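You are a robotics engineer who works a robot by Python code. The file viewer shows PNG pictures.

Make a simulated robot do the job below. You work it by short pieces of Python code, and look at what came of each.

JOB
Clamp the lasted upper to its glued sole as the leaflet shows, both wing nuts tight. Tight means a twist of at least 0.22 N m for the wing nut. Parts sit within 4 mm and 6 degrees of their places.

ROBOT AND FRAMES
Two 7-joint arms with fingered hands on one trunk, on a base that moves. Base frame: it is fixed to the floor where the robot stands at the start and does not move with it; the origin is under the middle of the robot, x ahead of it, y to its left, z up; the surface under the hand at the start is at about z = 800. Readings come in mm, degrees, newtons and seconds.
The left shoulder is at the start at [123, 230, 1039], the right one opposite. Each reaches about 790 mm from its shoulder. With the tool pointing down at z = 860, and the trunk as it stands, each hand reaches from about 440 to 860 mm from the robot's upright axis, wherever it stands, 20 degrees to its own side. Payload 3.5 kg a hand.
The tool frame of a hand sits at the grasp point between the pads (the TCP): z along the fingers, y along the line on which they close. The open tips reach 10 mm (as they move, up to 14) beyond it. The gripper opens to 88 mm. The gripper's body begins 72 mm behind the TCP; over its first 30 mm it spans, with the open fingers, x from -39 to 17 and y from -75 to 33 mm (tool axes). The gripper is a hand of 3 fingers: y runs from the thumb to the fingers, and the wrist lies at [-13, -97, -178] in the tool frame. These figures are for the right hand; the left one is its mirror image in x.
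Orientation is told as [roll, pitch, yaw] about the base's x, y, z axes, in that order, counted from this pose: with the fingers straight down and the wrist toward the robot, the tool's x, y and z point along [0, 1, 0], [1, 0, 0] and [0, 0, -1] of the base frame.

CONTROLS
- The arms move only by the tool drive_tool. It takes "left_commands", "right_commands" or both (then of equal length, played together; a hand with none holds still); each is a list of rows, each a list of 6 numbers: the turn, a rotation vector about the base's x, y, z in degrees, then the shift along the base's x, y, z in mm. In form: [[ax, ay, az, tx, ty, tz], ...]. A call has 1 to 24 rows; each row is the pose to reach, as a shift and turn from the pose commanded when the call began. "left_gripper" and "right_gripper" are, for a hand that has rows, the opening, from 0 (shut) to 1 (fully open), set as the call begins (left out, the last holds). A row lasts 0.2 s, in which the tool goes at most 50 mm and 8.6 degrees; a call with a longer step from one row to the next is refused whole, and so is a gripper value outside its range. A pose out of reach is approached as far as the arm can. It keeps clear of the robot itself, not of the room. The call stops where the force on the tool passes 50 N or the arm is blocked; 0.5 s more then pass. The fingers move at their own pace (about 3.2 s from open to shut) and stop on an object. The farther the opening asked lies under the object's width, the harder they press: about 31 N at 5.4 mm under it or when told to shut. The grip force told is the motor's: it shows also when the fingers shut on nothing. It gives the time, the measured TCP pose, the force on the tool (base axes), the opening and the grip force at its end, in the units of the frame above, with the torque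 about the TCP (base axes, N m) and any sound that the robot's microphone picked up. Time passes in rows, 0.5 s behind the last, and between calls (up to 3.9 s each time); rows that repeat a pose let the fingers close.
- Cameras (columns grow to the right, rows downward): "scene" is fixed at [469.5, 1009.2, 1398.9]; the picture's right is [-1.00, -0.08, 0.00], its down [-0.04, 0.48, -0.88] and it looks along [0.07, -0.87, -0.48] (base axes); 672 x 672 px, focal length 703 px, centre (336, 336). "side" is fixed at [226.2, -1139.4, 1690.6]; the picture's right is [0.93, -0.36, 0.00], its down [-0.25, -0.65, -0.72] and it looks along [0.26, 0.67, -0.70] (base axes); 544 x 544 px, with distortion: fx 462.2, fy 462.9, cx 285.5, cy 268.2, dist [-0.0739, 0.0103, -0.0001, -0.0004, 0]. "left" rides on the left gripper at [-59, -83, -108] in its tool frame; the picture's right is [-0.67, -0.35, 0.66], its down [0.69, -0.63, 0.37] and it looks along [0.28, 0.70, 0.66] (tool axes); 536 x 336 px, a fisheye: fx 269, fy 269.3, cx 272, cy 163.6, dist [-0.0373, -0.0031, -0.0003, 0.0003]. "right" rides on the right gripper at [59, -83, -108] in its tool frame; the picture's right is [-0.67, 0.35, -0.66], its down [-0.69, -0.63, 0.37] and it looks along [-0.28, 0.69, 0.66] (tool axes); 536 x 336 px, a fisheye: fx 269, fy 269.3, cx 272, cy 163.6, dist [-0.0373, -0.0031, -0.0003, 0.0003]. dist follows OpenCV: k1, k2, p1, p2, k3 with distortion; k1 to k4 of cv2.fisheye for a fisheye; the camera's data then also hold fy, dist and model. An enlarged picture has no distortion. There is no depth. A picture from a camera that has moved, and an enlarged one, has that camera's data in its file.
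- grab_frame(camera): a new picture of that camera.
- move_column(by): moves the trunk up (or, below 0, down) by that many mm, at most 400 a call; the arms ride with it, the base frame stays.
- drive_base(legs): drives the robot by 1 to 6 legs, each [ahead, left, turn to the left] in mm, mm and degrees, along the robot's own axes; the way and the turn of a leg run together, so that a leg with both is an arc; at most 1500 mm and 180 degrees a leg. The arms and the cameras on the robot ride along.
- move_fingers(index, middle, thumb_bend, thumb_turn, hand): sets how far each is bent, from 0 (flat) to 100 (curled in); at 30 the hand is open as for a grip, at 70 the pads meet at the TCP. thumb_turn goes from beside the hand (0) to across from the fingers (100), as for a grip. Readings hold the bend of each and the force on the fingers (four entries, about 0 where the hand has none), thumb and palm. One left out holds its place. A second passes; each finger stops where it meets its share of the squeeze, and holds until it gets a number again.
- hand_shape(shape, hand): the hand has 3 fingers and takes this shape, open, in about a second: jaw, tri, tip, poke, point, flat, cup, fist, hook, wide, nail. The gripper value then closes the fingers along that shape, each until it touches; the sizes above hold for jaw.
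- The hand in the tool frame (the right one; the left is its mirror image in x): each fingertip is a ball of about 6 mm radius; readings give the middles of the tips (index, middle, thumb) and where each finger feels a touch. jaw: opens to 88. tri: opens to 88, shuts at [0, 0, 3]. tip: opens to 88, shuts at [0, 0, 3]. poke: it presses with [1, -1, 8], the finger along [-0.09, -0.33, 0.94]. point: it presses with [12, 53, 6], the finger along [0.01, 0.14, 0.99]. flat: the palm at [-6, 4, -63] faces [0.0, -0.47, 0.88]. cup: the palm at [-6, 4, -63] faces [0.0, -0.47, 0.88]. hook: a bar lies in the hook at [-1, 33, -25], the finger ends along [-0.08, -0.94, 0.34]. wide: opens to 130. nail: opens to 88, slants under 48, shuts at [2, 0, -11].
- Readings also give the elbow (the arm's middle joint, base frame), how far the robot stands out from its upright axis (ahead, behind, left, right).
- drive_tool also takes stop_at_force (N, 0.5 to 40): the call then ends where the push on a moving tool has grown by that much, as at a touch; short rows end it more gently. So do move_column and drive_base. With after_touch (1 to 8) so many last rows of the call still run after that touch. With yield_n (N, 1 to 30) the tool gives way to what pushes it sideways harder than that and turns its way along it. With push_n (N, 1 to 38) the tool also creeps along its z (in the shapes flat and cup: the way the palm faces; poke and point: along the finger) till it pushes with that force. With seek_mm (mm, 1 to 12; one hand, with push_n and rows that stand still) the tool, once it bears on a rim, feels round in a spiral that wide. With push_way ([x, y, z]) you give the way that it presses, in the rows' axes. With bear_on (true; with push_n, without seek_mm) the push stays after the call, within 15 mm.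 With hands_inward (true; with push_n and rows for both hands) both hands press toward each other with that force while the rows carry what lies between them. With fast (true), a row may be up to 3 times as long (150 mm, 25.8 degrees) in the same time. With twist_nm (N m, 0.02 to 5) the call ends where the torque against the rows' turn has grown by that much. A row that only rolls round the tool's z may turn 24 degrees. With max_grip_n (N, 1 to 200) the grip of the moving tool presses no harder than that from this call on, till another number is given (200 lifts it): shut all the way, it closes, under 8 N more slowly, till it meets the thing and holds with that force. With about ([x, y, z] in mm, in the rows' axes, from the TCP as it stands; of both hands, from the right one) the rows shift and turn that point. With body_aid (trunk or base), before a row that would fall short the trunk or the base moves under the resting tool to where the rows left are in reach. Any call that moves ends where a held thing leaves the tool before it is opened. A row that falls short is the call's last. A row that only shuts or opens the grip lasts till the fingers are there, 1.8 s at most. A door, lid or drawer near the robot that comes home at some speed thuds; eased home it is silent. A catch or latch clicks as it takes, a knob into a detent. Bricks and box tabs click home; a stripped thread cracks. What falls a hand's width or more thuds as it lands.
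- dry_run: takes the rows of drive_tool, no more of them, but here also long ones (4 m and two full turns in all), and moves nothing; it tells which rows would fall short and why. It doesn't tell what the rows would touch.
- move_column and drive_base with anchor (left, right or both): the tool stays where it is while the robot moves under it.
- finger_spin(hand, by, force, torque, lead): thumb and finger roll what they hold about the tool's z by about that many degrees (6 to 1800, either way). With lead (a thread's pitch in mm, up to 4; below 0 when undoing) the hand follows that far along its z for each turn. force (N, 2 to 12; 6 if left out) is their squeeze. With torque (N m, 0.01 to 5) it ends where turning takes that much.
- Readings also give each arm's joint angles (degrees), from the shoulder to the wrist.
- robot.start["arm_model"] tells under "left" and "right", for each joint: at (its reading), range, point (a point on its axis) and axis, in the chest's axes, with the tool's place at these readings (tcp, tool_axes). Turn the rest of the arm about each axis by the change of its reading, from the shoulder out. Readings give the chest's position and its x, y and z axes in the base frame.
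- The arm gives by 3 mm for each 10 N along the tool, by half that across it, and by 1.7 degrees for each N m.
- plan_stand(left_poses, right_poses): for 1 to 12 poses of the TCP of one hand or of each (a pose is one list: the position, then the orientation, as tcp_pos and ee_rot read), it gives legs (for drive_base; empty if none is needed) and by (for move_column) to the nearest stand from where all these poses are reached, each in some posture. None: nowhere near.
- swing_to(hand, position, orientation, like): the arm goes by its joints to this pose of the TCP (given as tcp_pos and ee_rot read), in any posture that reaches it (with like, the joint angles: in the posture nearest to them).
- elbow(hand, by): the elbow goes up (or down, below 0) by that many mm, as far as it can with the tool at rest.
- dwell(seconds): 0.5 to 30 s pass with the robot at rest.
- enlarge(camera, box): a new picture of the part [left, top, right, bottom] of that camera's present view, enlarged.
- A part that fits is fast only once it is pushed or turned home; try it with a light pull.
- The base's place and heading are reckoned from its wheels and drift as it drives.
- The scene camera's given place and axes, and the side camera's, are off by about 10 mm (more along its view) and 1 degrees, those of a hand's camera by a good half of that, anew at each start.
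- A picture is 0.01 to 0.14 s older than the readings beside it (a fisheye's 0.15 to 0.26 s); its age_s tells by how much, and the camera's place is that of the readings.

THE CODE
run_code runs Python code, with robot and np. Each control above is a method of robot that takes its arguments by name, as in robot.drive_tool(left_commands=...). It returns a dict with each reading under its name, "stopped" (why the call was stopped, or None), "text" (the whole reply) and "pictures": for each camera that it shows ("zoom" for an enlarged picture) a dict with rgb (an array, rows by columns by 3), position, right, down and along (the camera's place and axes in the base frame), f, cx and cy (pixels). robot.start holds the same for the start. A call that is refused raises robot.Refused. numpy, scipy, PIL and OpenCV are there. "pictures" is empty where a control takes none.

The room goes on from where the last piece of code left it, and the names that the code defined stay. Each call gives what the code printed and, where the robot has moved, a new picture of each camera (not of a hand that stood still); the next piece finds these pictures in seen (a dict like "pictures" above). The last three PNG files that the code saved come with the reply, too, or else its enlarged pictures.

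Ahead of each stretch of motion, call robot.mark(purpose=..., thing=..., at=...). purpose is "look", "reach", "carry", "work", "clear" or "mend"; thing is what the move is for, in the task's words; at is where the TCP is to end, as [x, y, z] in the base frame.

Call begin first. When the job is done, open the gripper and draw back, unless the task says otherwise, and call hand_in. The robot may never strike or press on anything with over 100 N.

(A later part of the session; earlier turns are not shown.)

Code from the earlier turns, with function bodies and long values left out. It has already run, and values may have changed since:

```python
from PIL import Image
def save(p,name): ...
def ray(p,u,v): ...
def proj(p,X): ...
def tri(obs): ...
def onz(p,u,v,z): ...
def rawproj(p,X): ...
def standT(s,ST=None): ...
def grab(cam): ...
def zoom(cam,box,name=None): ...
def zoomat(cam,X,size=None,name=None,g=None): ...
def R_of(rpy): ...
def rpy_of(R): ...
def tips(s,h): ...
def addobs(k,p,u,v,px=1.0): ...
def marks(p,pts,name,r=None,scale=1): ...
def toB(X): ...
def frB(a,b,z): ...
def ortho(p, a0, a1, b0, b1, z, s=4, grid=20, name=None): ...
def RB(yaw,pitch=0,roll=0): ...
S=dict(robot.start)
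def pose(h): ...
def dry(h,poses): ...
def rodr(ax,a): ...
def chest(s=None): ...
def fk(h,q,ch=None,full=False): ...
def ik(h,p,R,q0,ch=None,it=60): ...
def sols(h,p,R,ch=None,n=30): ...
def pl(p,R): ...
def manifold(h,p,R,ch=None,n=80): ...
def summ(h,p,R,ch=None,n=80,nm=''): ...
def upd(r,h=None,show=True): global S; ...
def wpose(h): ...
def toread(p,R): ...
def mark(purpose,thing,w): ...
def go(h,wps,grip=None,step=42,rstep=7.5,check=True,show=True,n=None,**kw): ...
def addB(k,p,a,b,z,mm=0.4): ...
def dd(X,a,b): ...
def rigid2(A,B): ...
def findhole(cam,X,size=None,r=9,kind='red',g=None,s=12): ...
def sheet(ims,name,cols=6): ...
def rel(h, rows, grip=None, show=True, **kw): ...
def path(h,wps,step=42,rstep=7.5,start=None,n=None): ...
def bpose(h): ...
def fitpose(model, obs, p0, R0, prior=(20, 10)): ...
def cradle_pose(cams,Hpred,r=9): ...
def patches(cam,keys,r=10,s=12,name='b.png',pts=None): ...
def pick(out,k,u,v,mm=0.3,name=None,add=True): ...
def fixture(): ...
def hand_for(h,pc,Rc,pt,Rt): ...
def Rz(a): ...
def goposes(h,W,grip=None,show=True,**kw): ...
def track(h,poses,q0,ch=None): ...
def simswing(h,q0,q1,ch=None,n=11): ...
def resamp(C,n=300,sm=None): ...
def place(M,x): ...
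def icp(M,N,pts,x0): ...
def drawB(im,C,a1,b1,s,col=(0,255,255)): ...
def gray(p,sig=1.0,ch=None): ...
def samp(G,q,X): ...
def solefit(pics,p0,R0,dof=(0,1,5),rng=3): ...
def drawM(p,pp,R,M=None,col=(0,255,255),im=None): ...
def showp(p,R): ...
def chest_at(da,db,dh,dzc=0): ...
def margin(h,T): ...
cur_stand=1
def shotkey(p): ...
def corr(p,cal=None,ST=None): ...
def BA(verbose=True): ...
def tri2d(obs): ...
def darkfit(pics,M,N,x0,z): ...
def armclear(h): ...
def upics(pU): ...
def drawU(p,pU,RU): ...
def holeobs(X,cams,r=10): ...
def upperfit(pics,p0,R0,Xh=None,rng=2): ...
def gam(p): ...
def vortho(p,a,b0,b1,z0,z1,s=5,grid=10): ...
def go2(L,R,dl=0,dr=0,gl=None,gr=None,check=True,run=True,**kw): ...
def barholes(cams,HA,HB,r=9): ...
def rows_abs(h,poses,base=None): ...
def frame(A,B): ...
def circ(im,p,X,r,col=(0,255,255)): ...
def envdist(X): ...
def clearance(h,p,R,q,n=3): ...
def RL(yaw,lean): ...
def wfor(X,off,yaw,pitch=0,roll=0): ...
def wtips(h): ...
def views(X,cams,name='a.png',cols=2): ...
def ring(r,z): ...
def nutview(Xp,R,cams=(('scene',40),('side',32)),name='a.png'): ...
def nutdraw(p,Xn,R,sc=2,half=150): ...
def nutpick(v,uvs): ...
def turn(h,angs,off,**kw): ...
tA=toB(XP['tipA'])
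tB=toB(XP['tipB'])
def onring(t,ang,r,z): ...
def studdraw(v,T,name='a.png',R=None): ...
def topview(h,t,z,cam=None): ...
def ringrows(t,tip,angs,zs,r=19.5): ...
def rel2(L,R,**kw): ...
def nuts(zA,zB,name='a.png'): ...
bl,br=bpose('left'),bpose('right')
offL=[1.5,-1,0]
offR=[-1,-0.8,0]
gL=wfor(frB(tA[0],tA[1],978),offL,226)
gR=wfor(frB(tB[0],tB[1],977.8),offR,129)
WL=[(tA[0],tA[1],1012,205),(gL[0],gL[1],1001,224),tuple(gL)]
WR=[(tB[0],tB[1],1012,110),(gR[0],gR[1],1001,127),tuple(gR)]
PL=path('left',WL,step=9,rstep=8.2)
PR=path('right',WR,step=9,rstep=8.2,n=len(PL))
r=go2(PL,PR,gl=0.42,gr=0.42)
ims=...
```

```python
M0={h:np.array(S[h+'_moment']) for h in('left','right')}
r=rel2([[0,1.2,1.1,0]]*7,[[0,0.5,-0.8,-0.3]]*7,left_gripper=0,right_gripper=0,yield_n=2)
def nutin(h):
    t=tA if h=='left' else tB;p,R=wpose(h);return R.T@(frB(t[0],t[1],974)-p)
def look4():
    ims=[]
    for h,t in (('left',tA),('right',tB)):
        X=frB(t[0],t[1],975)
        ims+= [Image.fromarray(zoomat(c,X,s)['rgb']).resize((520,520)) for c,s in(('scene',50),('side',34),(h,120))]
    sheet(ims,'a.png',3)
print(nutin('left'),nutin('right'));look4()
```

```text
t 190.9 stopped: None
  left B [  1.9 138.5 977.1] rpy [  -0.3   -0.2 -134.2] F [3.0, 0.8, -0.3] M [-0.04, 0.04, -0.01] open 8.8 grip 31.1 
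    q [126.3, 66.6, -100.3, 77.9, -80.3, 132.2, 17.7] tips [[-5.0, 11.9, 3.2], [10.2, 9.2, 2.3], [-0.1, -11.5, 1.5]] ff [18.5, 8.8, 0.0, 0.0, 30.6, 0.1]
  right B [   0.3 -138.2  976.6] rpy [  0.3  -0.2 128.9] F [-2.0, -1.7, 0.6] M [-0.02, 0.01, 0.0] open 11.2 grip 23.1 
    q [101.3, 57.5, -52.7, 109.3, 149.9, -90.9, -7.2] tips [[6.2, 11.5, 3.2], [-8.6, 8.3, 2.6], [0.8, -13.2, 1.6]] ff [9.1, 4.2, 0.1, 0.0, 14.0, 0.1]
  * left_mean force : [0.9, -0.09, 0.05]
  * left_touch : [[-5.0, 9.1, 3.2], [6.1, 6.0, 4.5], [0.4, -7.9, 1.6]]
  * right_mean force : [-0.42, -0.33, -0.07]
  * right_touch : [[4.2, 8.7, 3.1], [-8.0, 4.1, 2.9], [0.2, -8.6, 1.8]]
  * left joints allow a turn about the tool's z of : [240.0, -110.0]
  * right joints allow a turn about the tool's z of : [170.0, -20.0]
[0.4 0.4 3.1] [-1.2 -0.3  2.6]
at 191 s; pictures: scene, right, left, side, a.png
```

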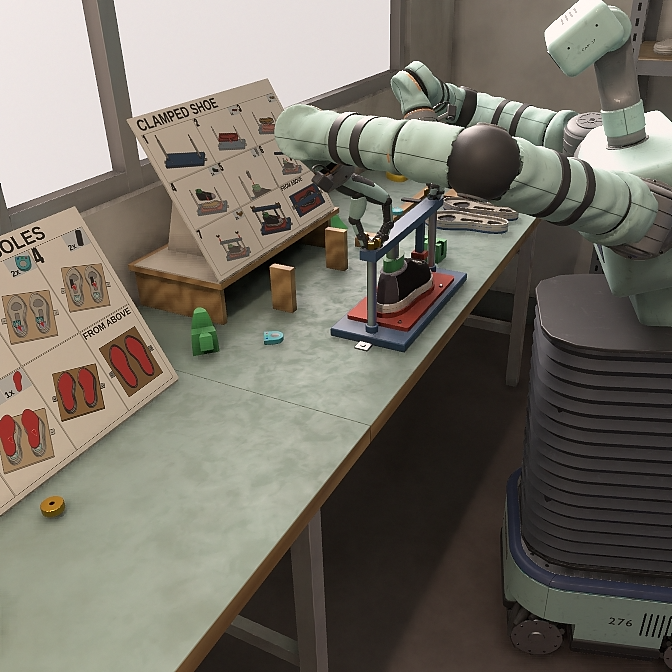

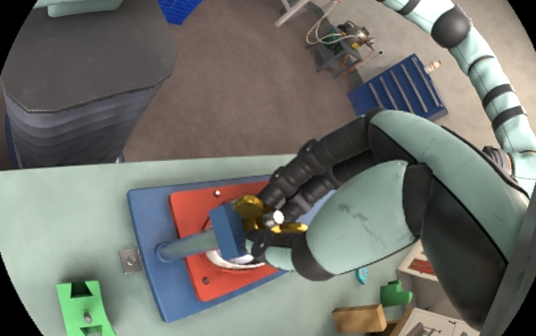

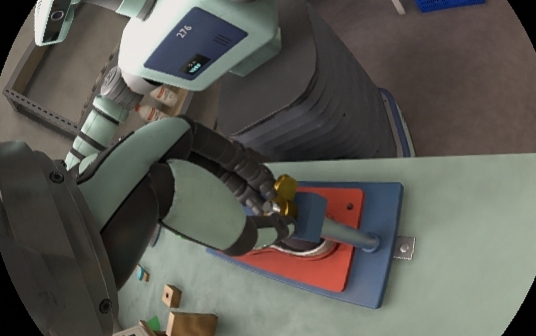

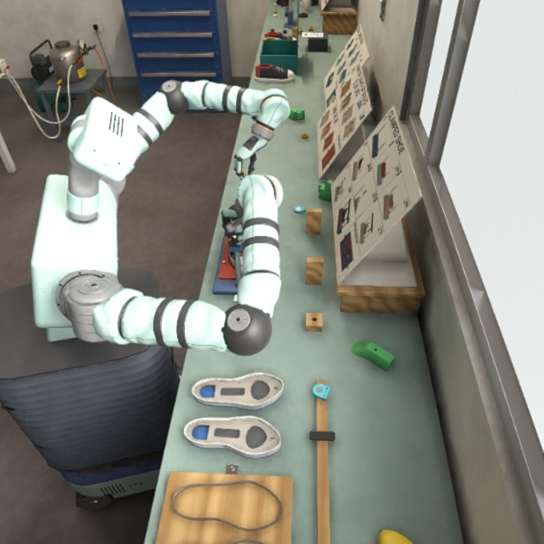

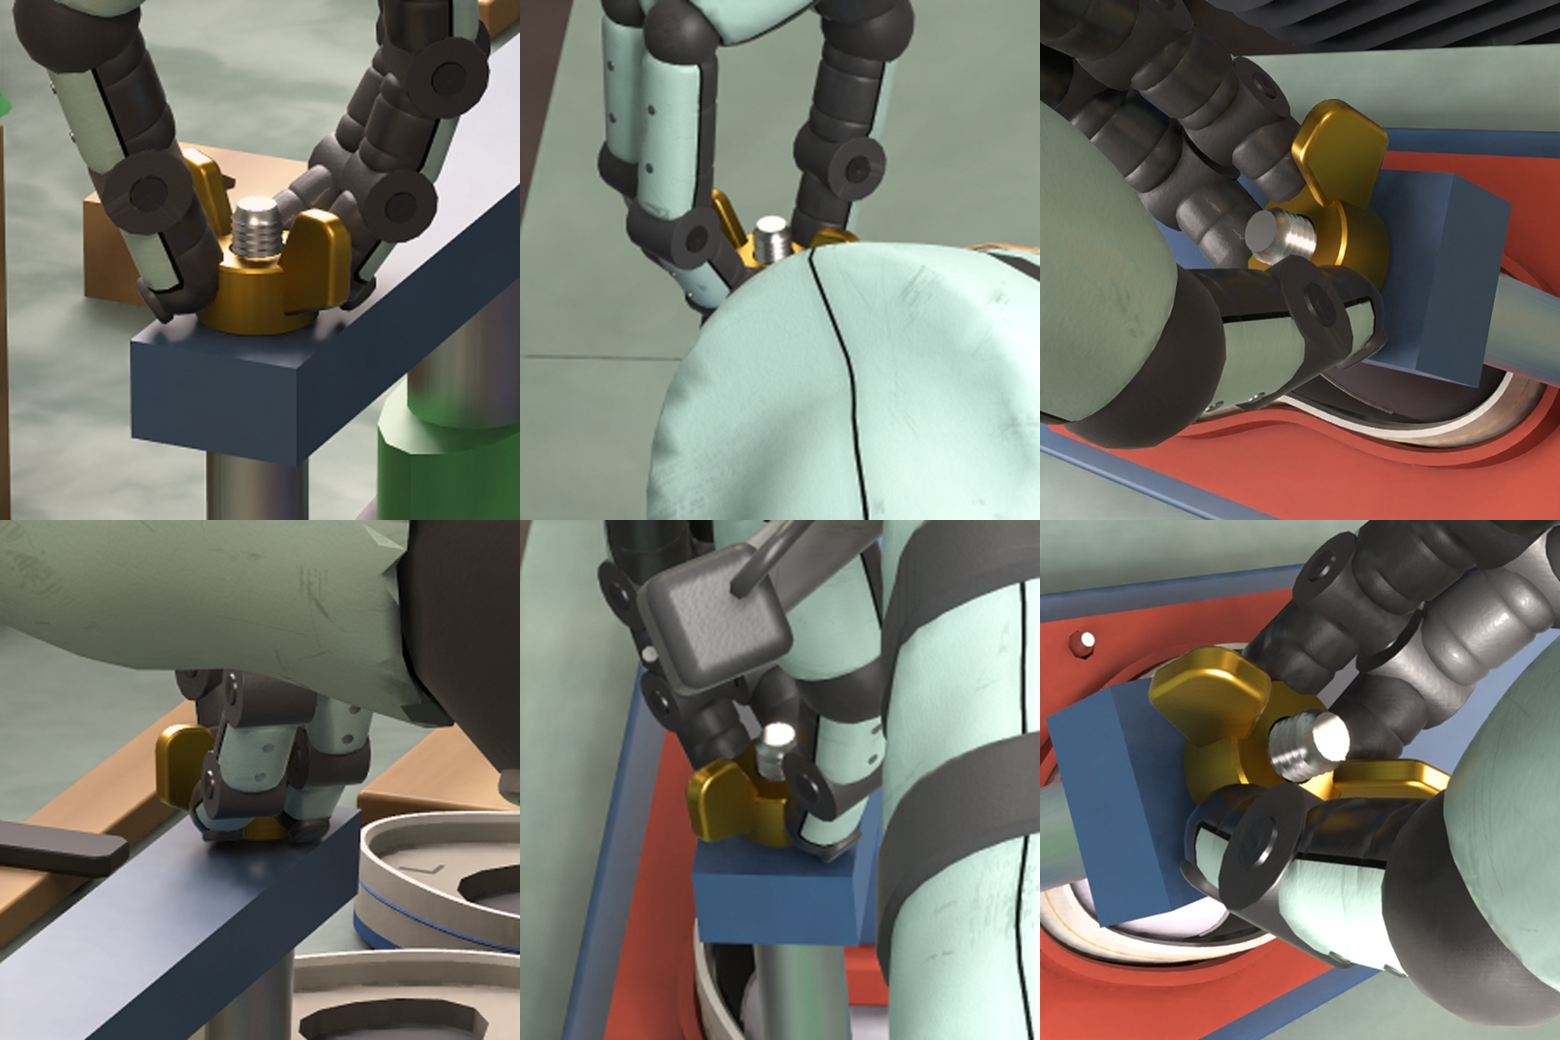

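```python
mark('work','wing nut',bpose('left'))
r=turn('left',-np.cumsum([3,5]+[6]*18),[0.6,0,0],twist_nm=0.15,yield_n=3)
def Mnut(h):
    t=tA if h=='left' else tB;p,R=wpose(h);Rs,_=standT(cur_stand)
    return (Rs@np.array(S[h+'_moment'])+np.cross((p-frB(t[0],t[1],974))/1000,Rs@np.array(S[h+'_ft_force'])))[2]
print(nutin('left'),Mnut('left'),r['text'][-600:]);look4()
```

```text
t 193.9 stopped: stopped in row 9 (left hand): the torque grew by the amount asked; the commanded pose is now the measured one
  left B [  3.6 136.8 977.5] rpy [ -0.1  -0.2 179.9] F [-0.5, -2.9, 0.5] M [-0.03, 0.09, 0.17] open 7.6 grip 30.7 
    q [138.4, 54.8, -118.2, 77.5, -100.1, 149.3, -40.4] tips [[-5.0, 12.9, 2.9], [10.4, 7.2, 3.4], [-3.7, -8.9, 1.6]] ff [22.0, 19.6, 0.0, 0.1, 31.3, 0.0]
  * left_touch : [[-5.0, 9.9, 3.2], [6.8, 5.4, 6.9], [-2.9, -6.5, 2.2]]
  * right_touch : [[4.5, 8.2, 2.7], [-6.8, 7.3, 6.6], [-0.1, -7.7, 1.8]]
  * left joints allow a turn about the tool's z of : [190.0, -150.0]
  * stopped in row 9 (left hand) : the torque grew by the amount asked; the commanded pose is now the measured one
[-1.1  1.8  3.5] 0.16564387172273243 touch: [[4.5, 8.2, 2.7], [-6.8, 7.3, 6.6], [-0.1, -7.7, 1.8]]
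right_joint angles: [101.0, 57.6, -52.5, 109.4, 149.8, -90.8, -7.5]
right_elbow: [328.1, -649.0, 1065.1]
left joints allow a turn about the tool's z of: [190.0, -150.0]
trunk travel left (down, up): [-113.0, 342.0]
robot x, y, heading: [-19.4, -232.1, -5.1]
stands out: [661.0, 239.0, 410.0, 453.0]
chest position: [46.0, -236.5, 1026.5]
chest axes: [[0.9482, -0.0847, -0.3061], [0.0893, 0.996, 0.001], [0.3048, -0.0283, 0.952]]
stopped in row 9 (left hand): the torque grew by the amount asked; the commanded pose is now the measured one
at 194 s; pictures: scene, left, side, a.png
```

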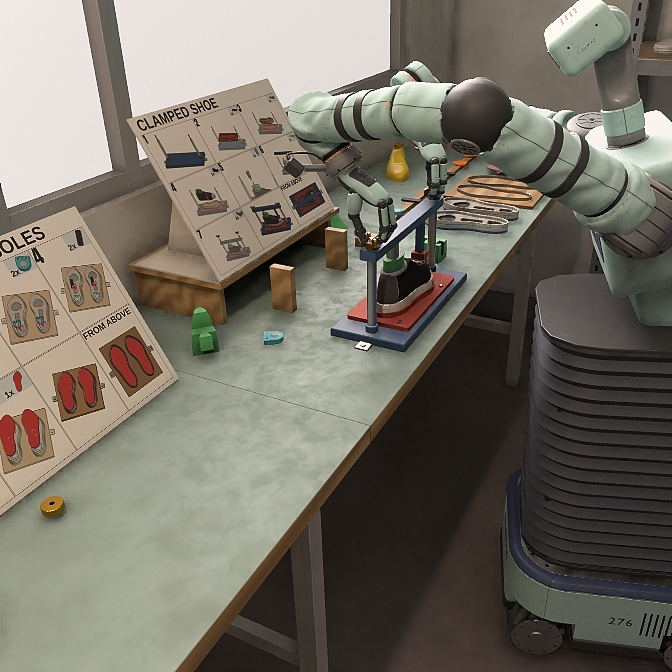

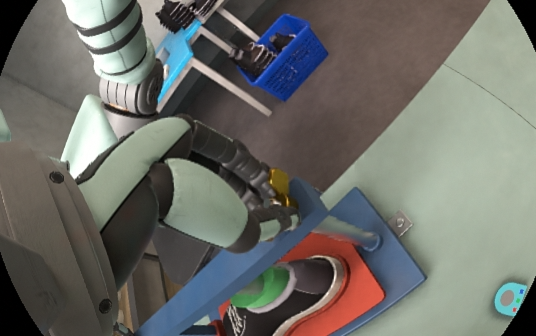

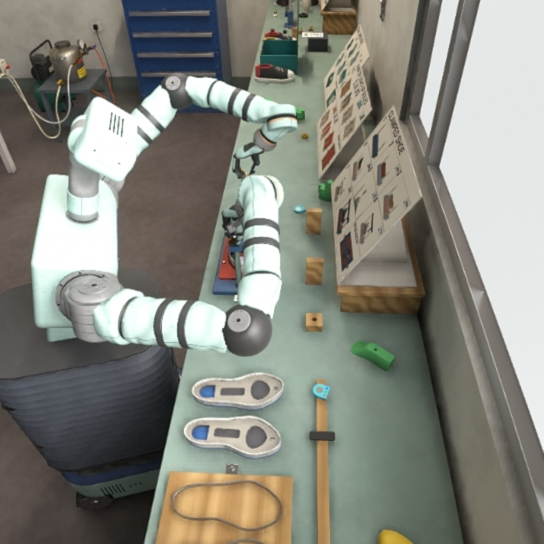

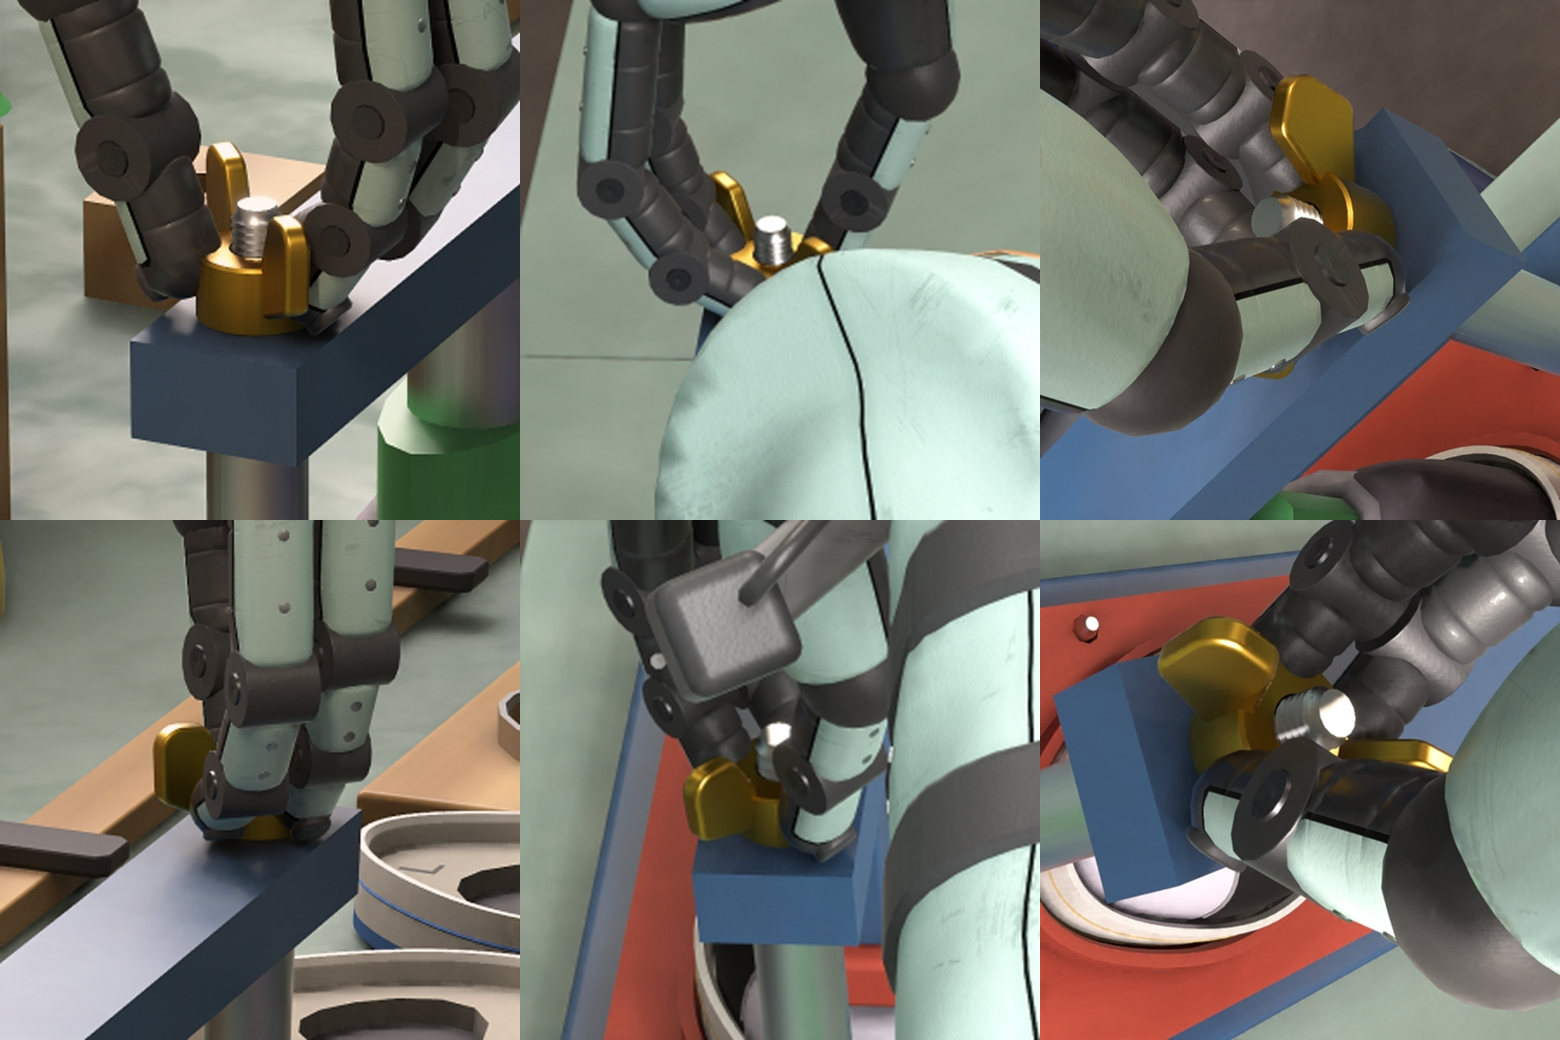

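```python
print(S['right_moment'],S['right_ft_force'],S['right_finger forces'],nutin('right'))
mark('work','wing nut',bpose('right'))
o=nutin('right')
r=turn('right',-np.cumsum([3,5,6,6,6,6,5,5]+[4]*14),[o[0],o[1],0],twist_nm=0.29,yield_n=4)
print(nutin('right'),Mnut('right'),'left',Mnut('left'),S['left_ft_force']);look4()
```

```text
[0.1, -0.11, -0.03] [4.9, 1.7, 0.6] [26.3, 26.2, 0.0, 0.0, 28.4, 0.0] [-2.9  1.   3.6]
t 197.9 stopped: stopped in row 13 (right hand): the torque grew by the amount asked; the commanded pose is now the measured one
  right B [  -4.6 -136.5  975.9] rpy [ 0.8 -0.4 72.2] F [-0.9, -0.9, 0.9] M [0.06, 0.03, 0.36] open 8.4 grip 31.3 
    q [113.6, 67.8, -64.1, 130.2, 112.6, -74.7, 61.1] tips [[4.6, 5.2, 2.6], [-9.9, 12.3, 3.3], [-0.2, -11.5, 0.9]] ff [18.4, 17.8, 0.1, 0.1, 37.2, 0.1]
  * left_touch : [[-4.6, 9.6, 3.0], [7.0, 3.8, 2.8], [4.3, -6.0, 1.1]]
  * right_touch : [[3.3, 4.2, 2.9], [-10.0, 9.3, 3.1], [1.0, -7.8, 1.0]]
  * right joints allow a turn about the tool's z of : [120.0, -80.0]
  * stopped in row 13 (right hand) : the torque grew by the amount asked; the commanded pose is now the measured one
[-6.1  0.7  1.8] 0.36769175952364097 left 0.0060995352849864725 [-1.3, -2.3, -0.4]
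at 198 s; pictures: scene, right, side, a.png
```

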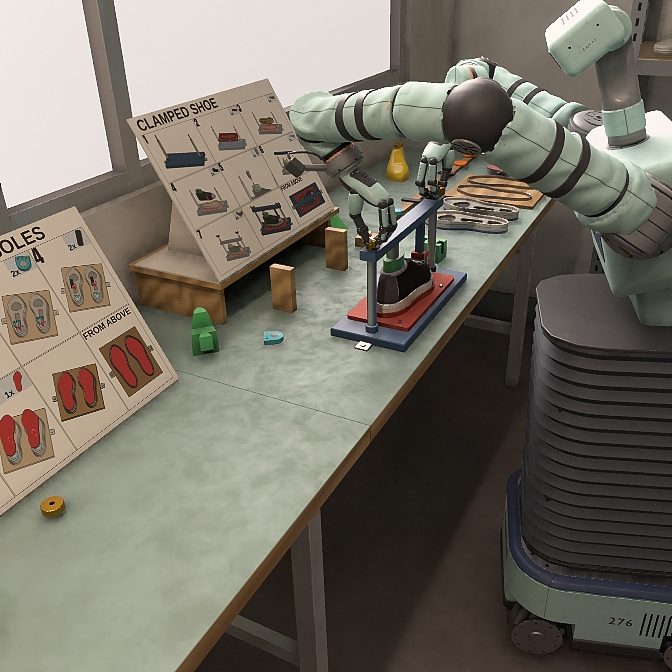

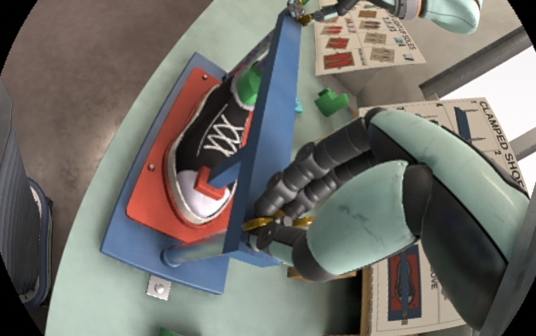

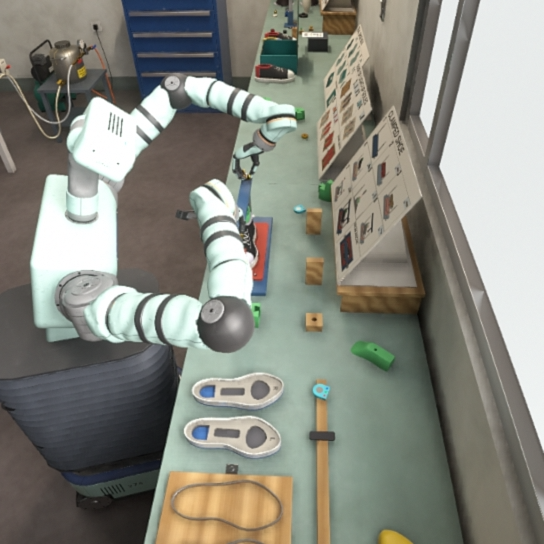

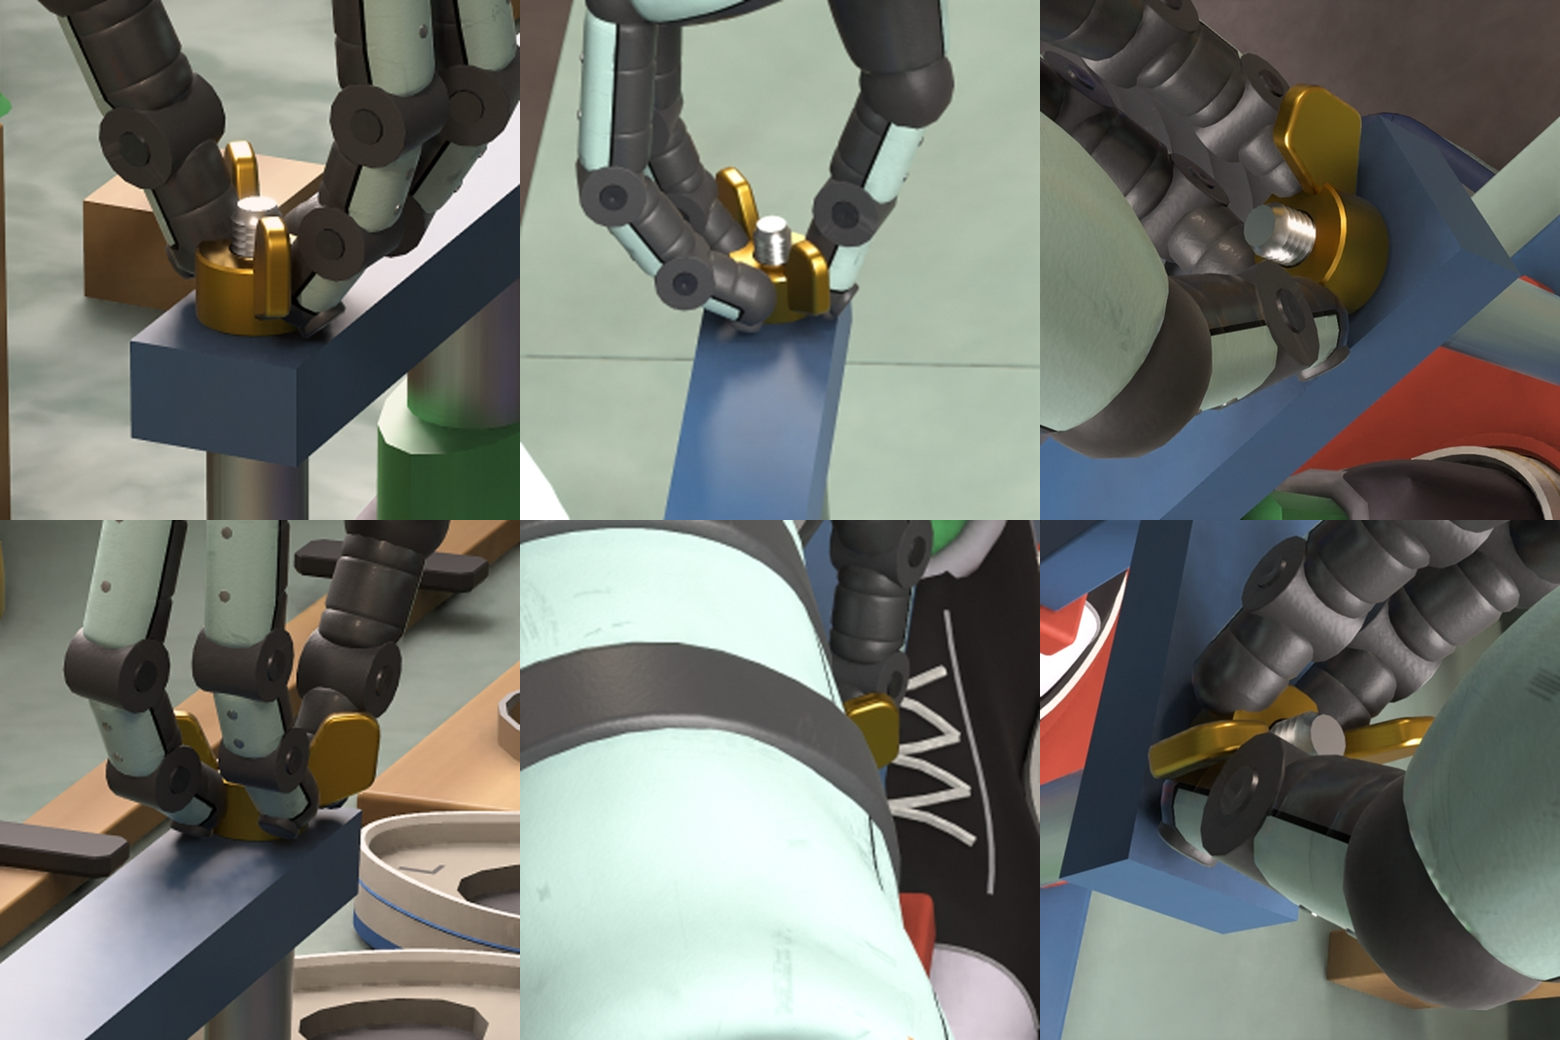

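```python
print(S['left_moment'],S['left_ft_force'],S['left_finger forces'],S['left_fingertips'],nutin('left'),bpose('left'))
mark('work','wing nut',bpose('left'))
o=nutin('left')
r=turn('left',-np.cumsum([3,5,5,5]+[4]*20),[o[0],o[1],0],twist_nm=0.3,yield_n=4)
print(nutin('left'),Mnut('left'),'right',Mnut('right'),S['right_ft_force'],S['right_fingertips']);look4()
```

```text
[0.05, 0.02, 0.01] [-1.3, -2.3, -0.4] [22.4, 6.4, 0.0, 0.0, 31.1, 0.0] [[-6.2, 12.3, 2.6], [11.1, 6.7, 1.5], [5.1, -9.5, 0.6]] [-0.9  1.4  3.1] [  3.2 137.  977.1 179.7   0.   -0.3]
t 201.1 stopped: stopped in row 12 (left hand): the torque grew by the amount asked; the commanded pose is now the measured one
  left B [ -0.5 131.3 976.5] rpy [ -0.2  -0.4 136.4] F [-0.2, -2.9, 2.0] M [0.05, 0.0, 0.33] open 4.4 grip 31.0 
    q [146.8, 53.0, -122.0, 91.9, -108.6, 137.9, -65.1] tips [[-3.8, 15.0, 3.8], [9.2, 0.4, 0.9], [-6.2, -8.6, 2.4]] ff [34.2, 1.2, 0.1, 0.0, 37.3, 0.0]
  * left_touch : [[-5.3, 13.1, 4.0], [4.3, 2.8, 1.2], [-4.6, -5.8, 2.4]]
  * right_touch : [[4.0, 4.5, 1.3], [-8.6, 9.1, 4.0], [2.2, -7.8, 0.6]]
  * left joints allow a turn about the tool's z of : [150.0, -200.0]
  * stopped in row 12 (left hand) : the torque grew by the amount asked; the commanded pose is now the measured one
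[-6.4  2.9  2.5] 0.34254046553599465 right 0.27878441275756594 [2.3, -0.6, 0.7] [[6.0, 5.9, 2.0], [-9.9, 12.3, 3.3], [1.1, -9.1, 1.2]]
at 201 s; pictures: scene, left, side, a.png
```

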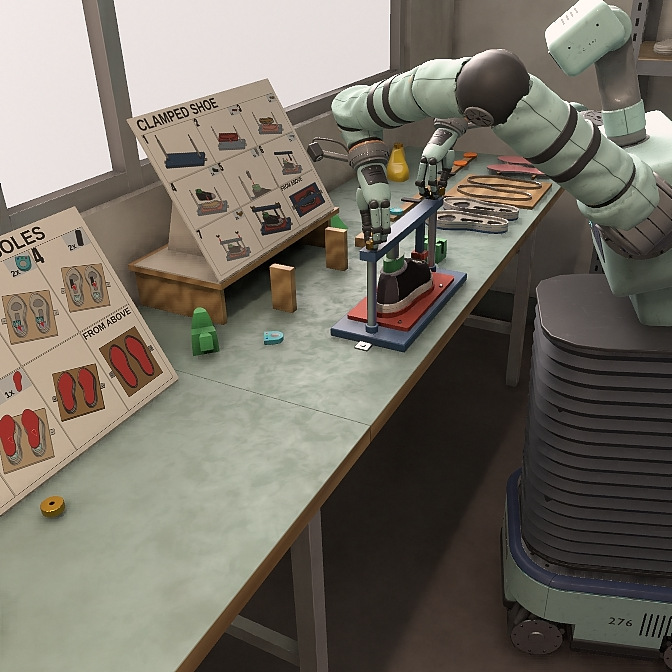

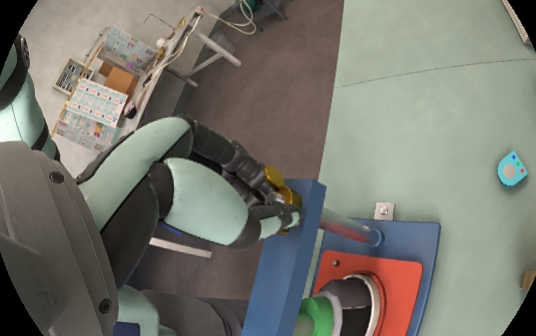

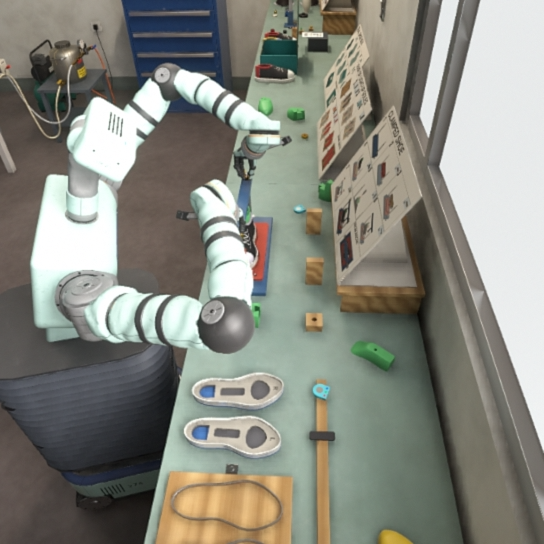

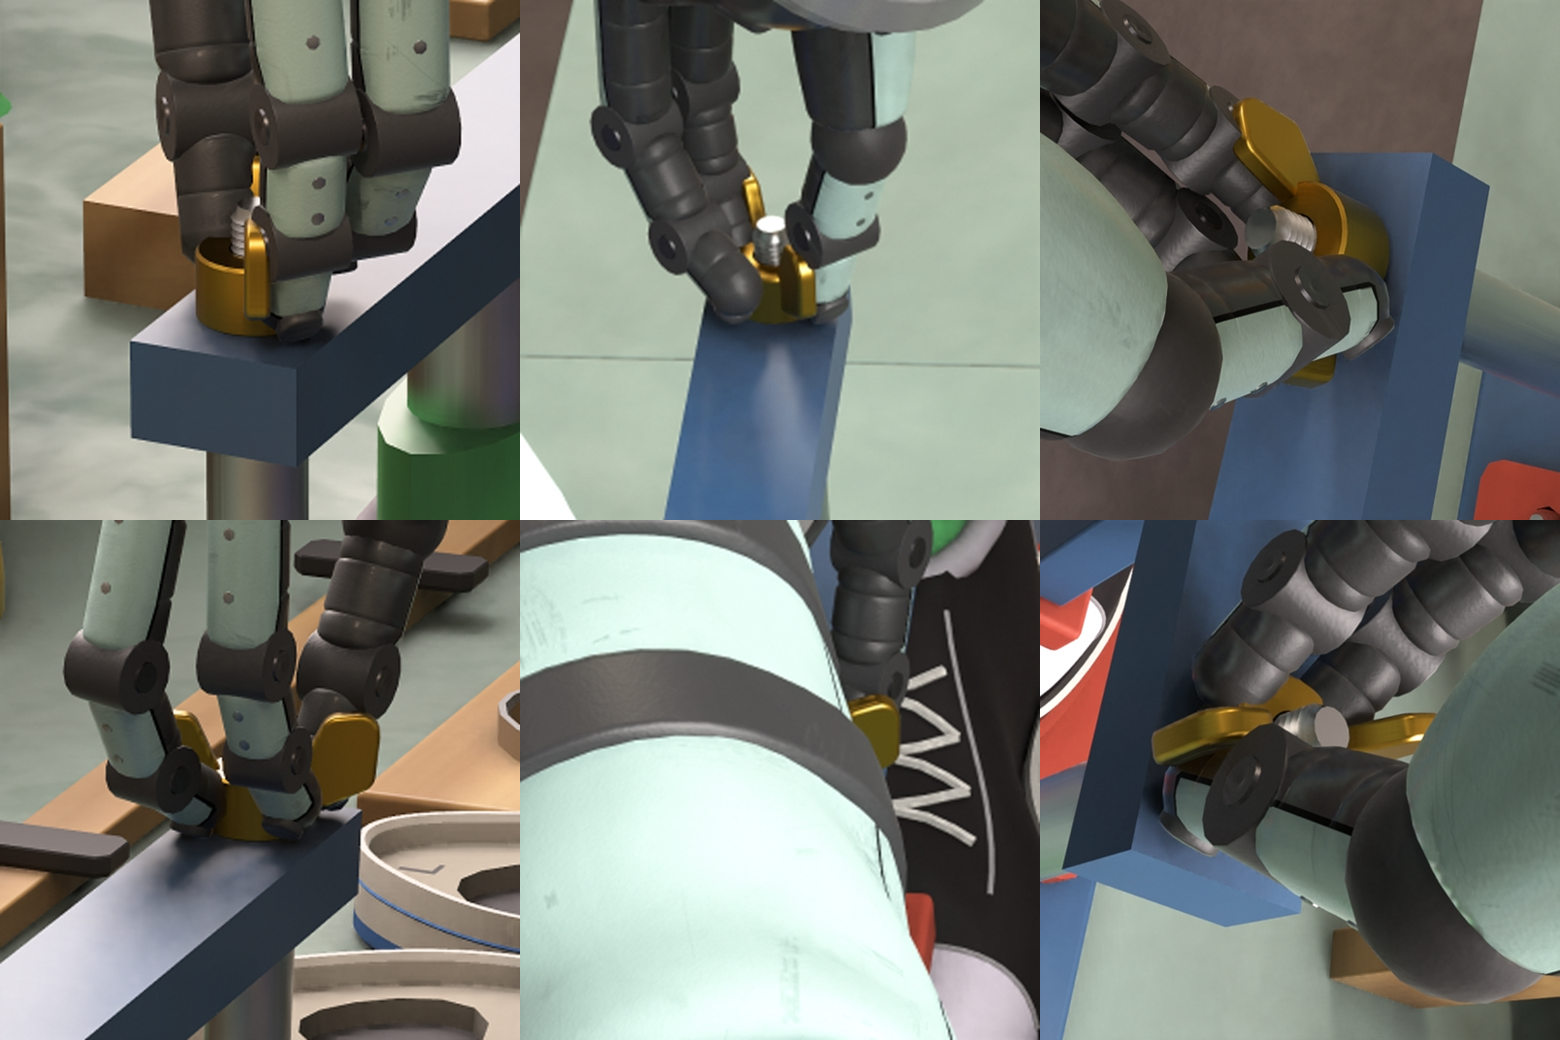

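```python
bl,br=bpose('left'),bpose('right')
WL=[(bl[0]+1,bl[1]+2,995,bl[3]),(bl[0],bl[1]+4,1022,bl[3]-2),(-70,200,1090,90)]
WR=[(br[0]+2,br[1],995,br[3]),(br[0],br[1]-2,1022,br[3]-2),(-70,-195,1090,45)]
PL=path('left',WL,step=28);PR=path('right',WR,step=28,n=len(PL))
print([toB(p) for p,R in PL])
go2(PL,PR,dl=5,dr=5,run=False)
mark('clear','wing nuts',WL[-1])
r=go2(PL,PR,dl=5,dr=5,gl=0.6,gr=0.6)
nuts(977.1,976.9)
```

```text
[array([  0.3, 132.4, 986.2]), array([   0.4,  134. , 1005.8]), array([  -2.1,  137.5, 1032.6]), array([ -10.8,  146.7, 1055.7]), array([ -22.1,  157.2, 1070.7]), array([ -34.1,  168.1, 1080.2]), array([ -46.5,  179.1, 1086.1]), array([ -59. ,  190.2, 1089.2]), array([ -66.7,  197.1, 1089.9]), array([ -69.9,  199.9, 1090. ]), array([ -70.,  200., 1090.])]
right hand would fall short: row 14, 15, 16 (row 14: the arm would meet the robot's body; short by 12.0 mm and 3.0 degrees; the last pose is in reach with the trunk moved by 50.0 mm; with body_aid the robot looks for a place from which the rows are in reach)
left fingertips at the last pose, as now bent (base frame): [[480.0, 45.0, 1087.0], [462.0, 37.0, 1090.0], [473.0, 23.0, 1089.0]]
right fingertips at the last pose, as now bent (base frame): [[322.0, -325.0, 1089.0], [334.0, -337.0, 1088.0], [310.0, -336.0, 1090.0]]
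Traceback (most recent call last):
  File "code109", line 6, in <module>
    go2(PL,PR,dl=5,dr=5,run=False)
    ~~~^^^^^^^^^^^^^^^^^^^^^^^^^^^
  File "code66", line 6, in go2
    if 'every row is in reach' not in t: print(t);raise RuntimeError('not in reach')
                                                  ^^^^^^^^^^^^^^^^^^^^^^^^^^^^^^^^^^
RuntimeError: not in reach
at 201 s; pictures: scene, side
```

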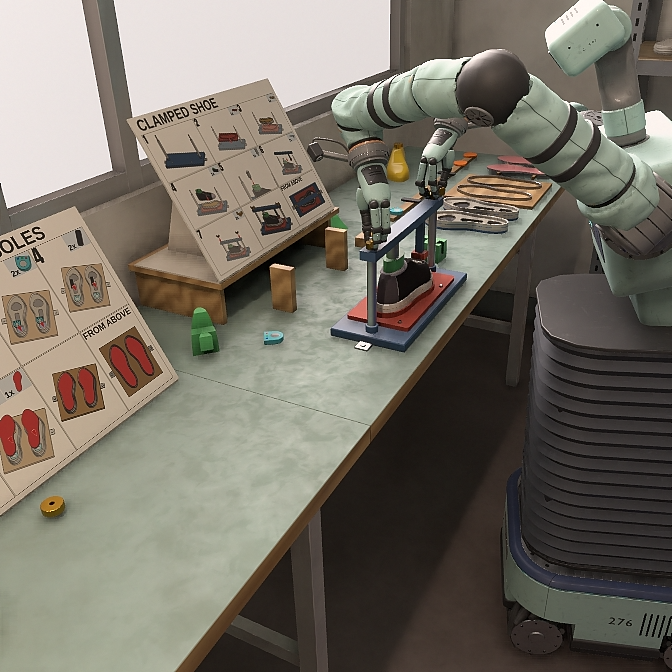

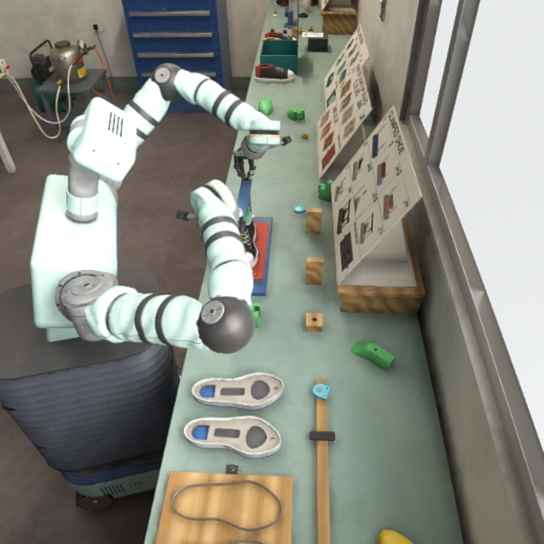

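```python
WL=[(bl[0]+1,bl[1]+2,995,bl[3]),(bl[0],bl[1]+4,1022,bl[3]-2),(-50,200,1095,105)]
WR=[(br[0]+2,br[1],995,br[3]),(br[0],br[1]-2,1022,br[3]),(-25,-205,1095,72)]
PL=path('left',WL,step=28);PR=path('right',WR,step=28,n=len(PL))
go2(PL,PR,dl=5,dr=5,run=False)
mark('clear','wing nuts',WL[-1])
r=go2(PL,PR,dl=5,dr=5,gl=0.8,gr=0.8)
ims=[]
X=frB(0,0,900)
for c,s in(('scene',200),('side',150),('left',200),('right',220)):
    try: ims.append(Image.fromarray(zoomat(c,X,s)['rgb']).resize((700,700)))
    except Exception as e: print(c,e)
sheet(ims,'b.png',2)
nuts(977.1,976.9)
```

```text
t 205.6 stopped: None
  left B [ -49.1  201.3 1095.6] rpy [ -0.1   0.  104.3] F [-0.7, 0.7, 0.1] M [0.01, 0.01, -0.01] open 71.2 grip 0.0 
    q [167.5, 70.9, -126.8, 101.4, -131.0, 145.6, -111.2] tips [[-6.1, 41.0, 3.3], [8.9, 40.5, 2.8], [0.2, -42.6, 3.8]] ff [0.1, 0.0, 0.0, 0.0, 0.0, 0.0]
  right B [ -23.6 -203.  1097.2] rpy [-0.1  0.3 71.7] F [0.7, -0.7, -0.1] M [-0.01, 0.01, -0.01] open 70.9 grip 0.0 
    q [127.7, 80.2, -57.1, 124.5, 143.1, -88.8, 55.3] tips [[4.7, 41.6, 4.0], [-9.0, 40.8, 2.2], [0.0, -41.7, 1.8]] ff [0.1, 0.0, 0.0, 0.0, 0.0, 0.0]
  * left joints allow a turn about the tool's z of : [90.0, -50.0]
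  * right joints allow a turn about the tool's z of : [50.0, -40.0]
at 206 s; pictures: scene, right, left, side, b.png, a.png
```

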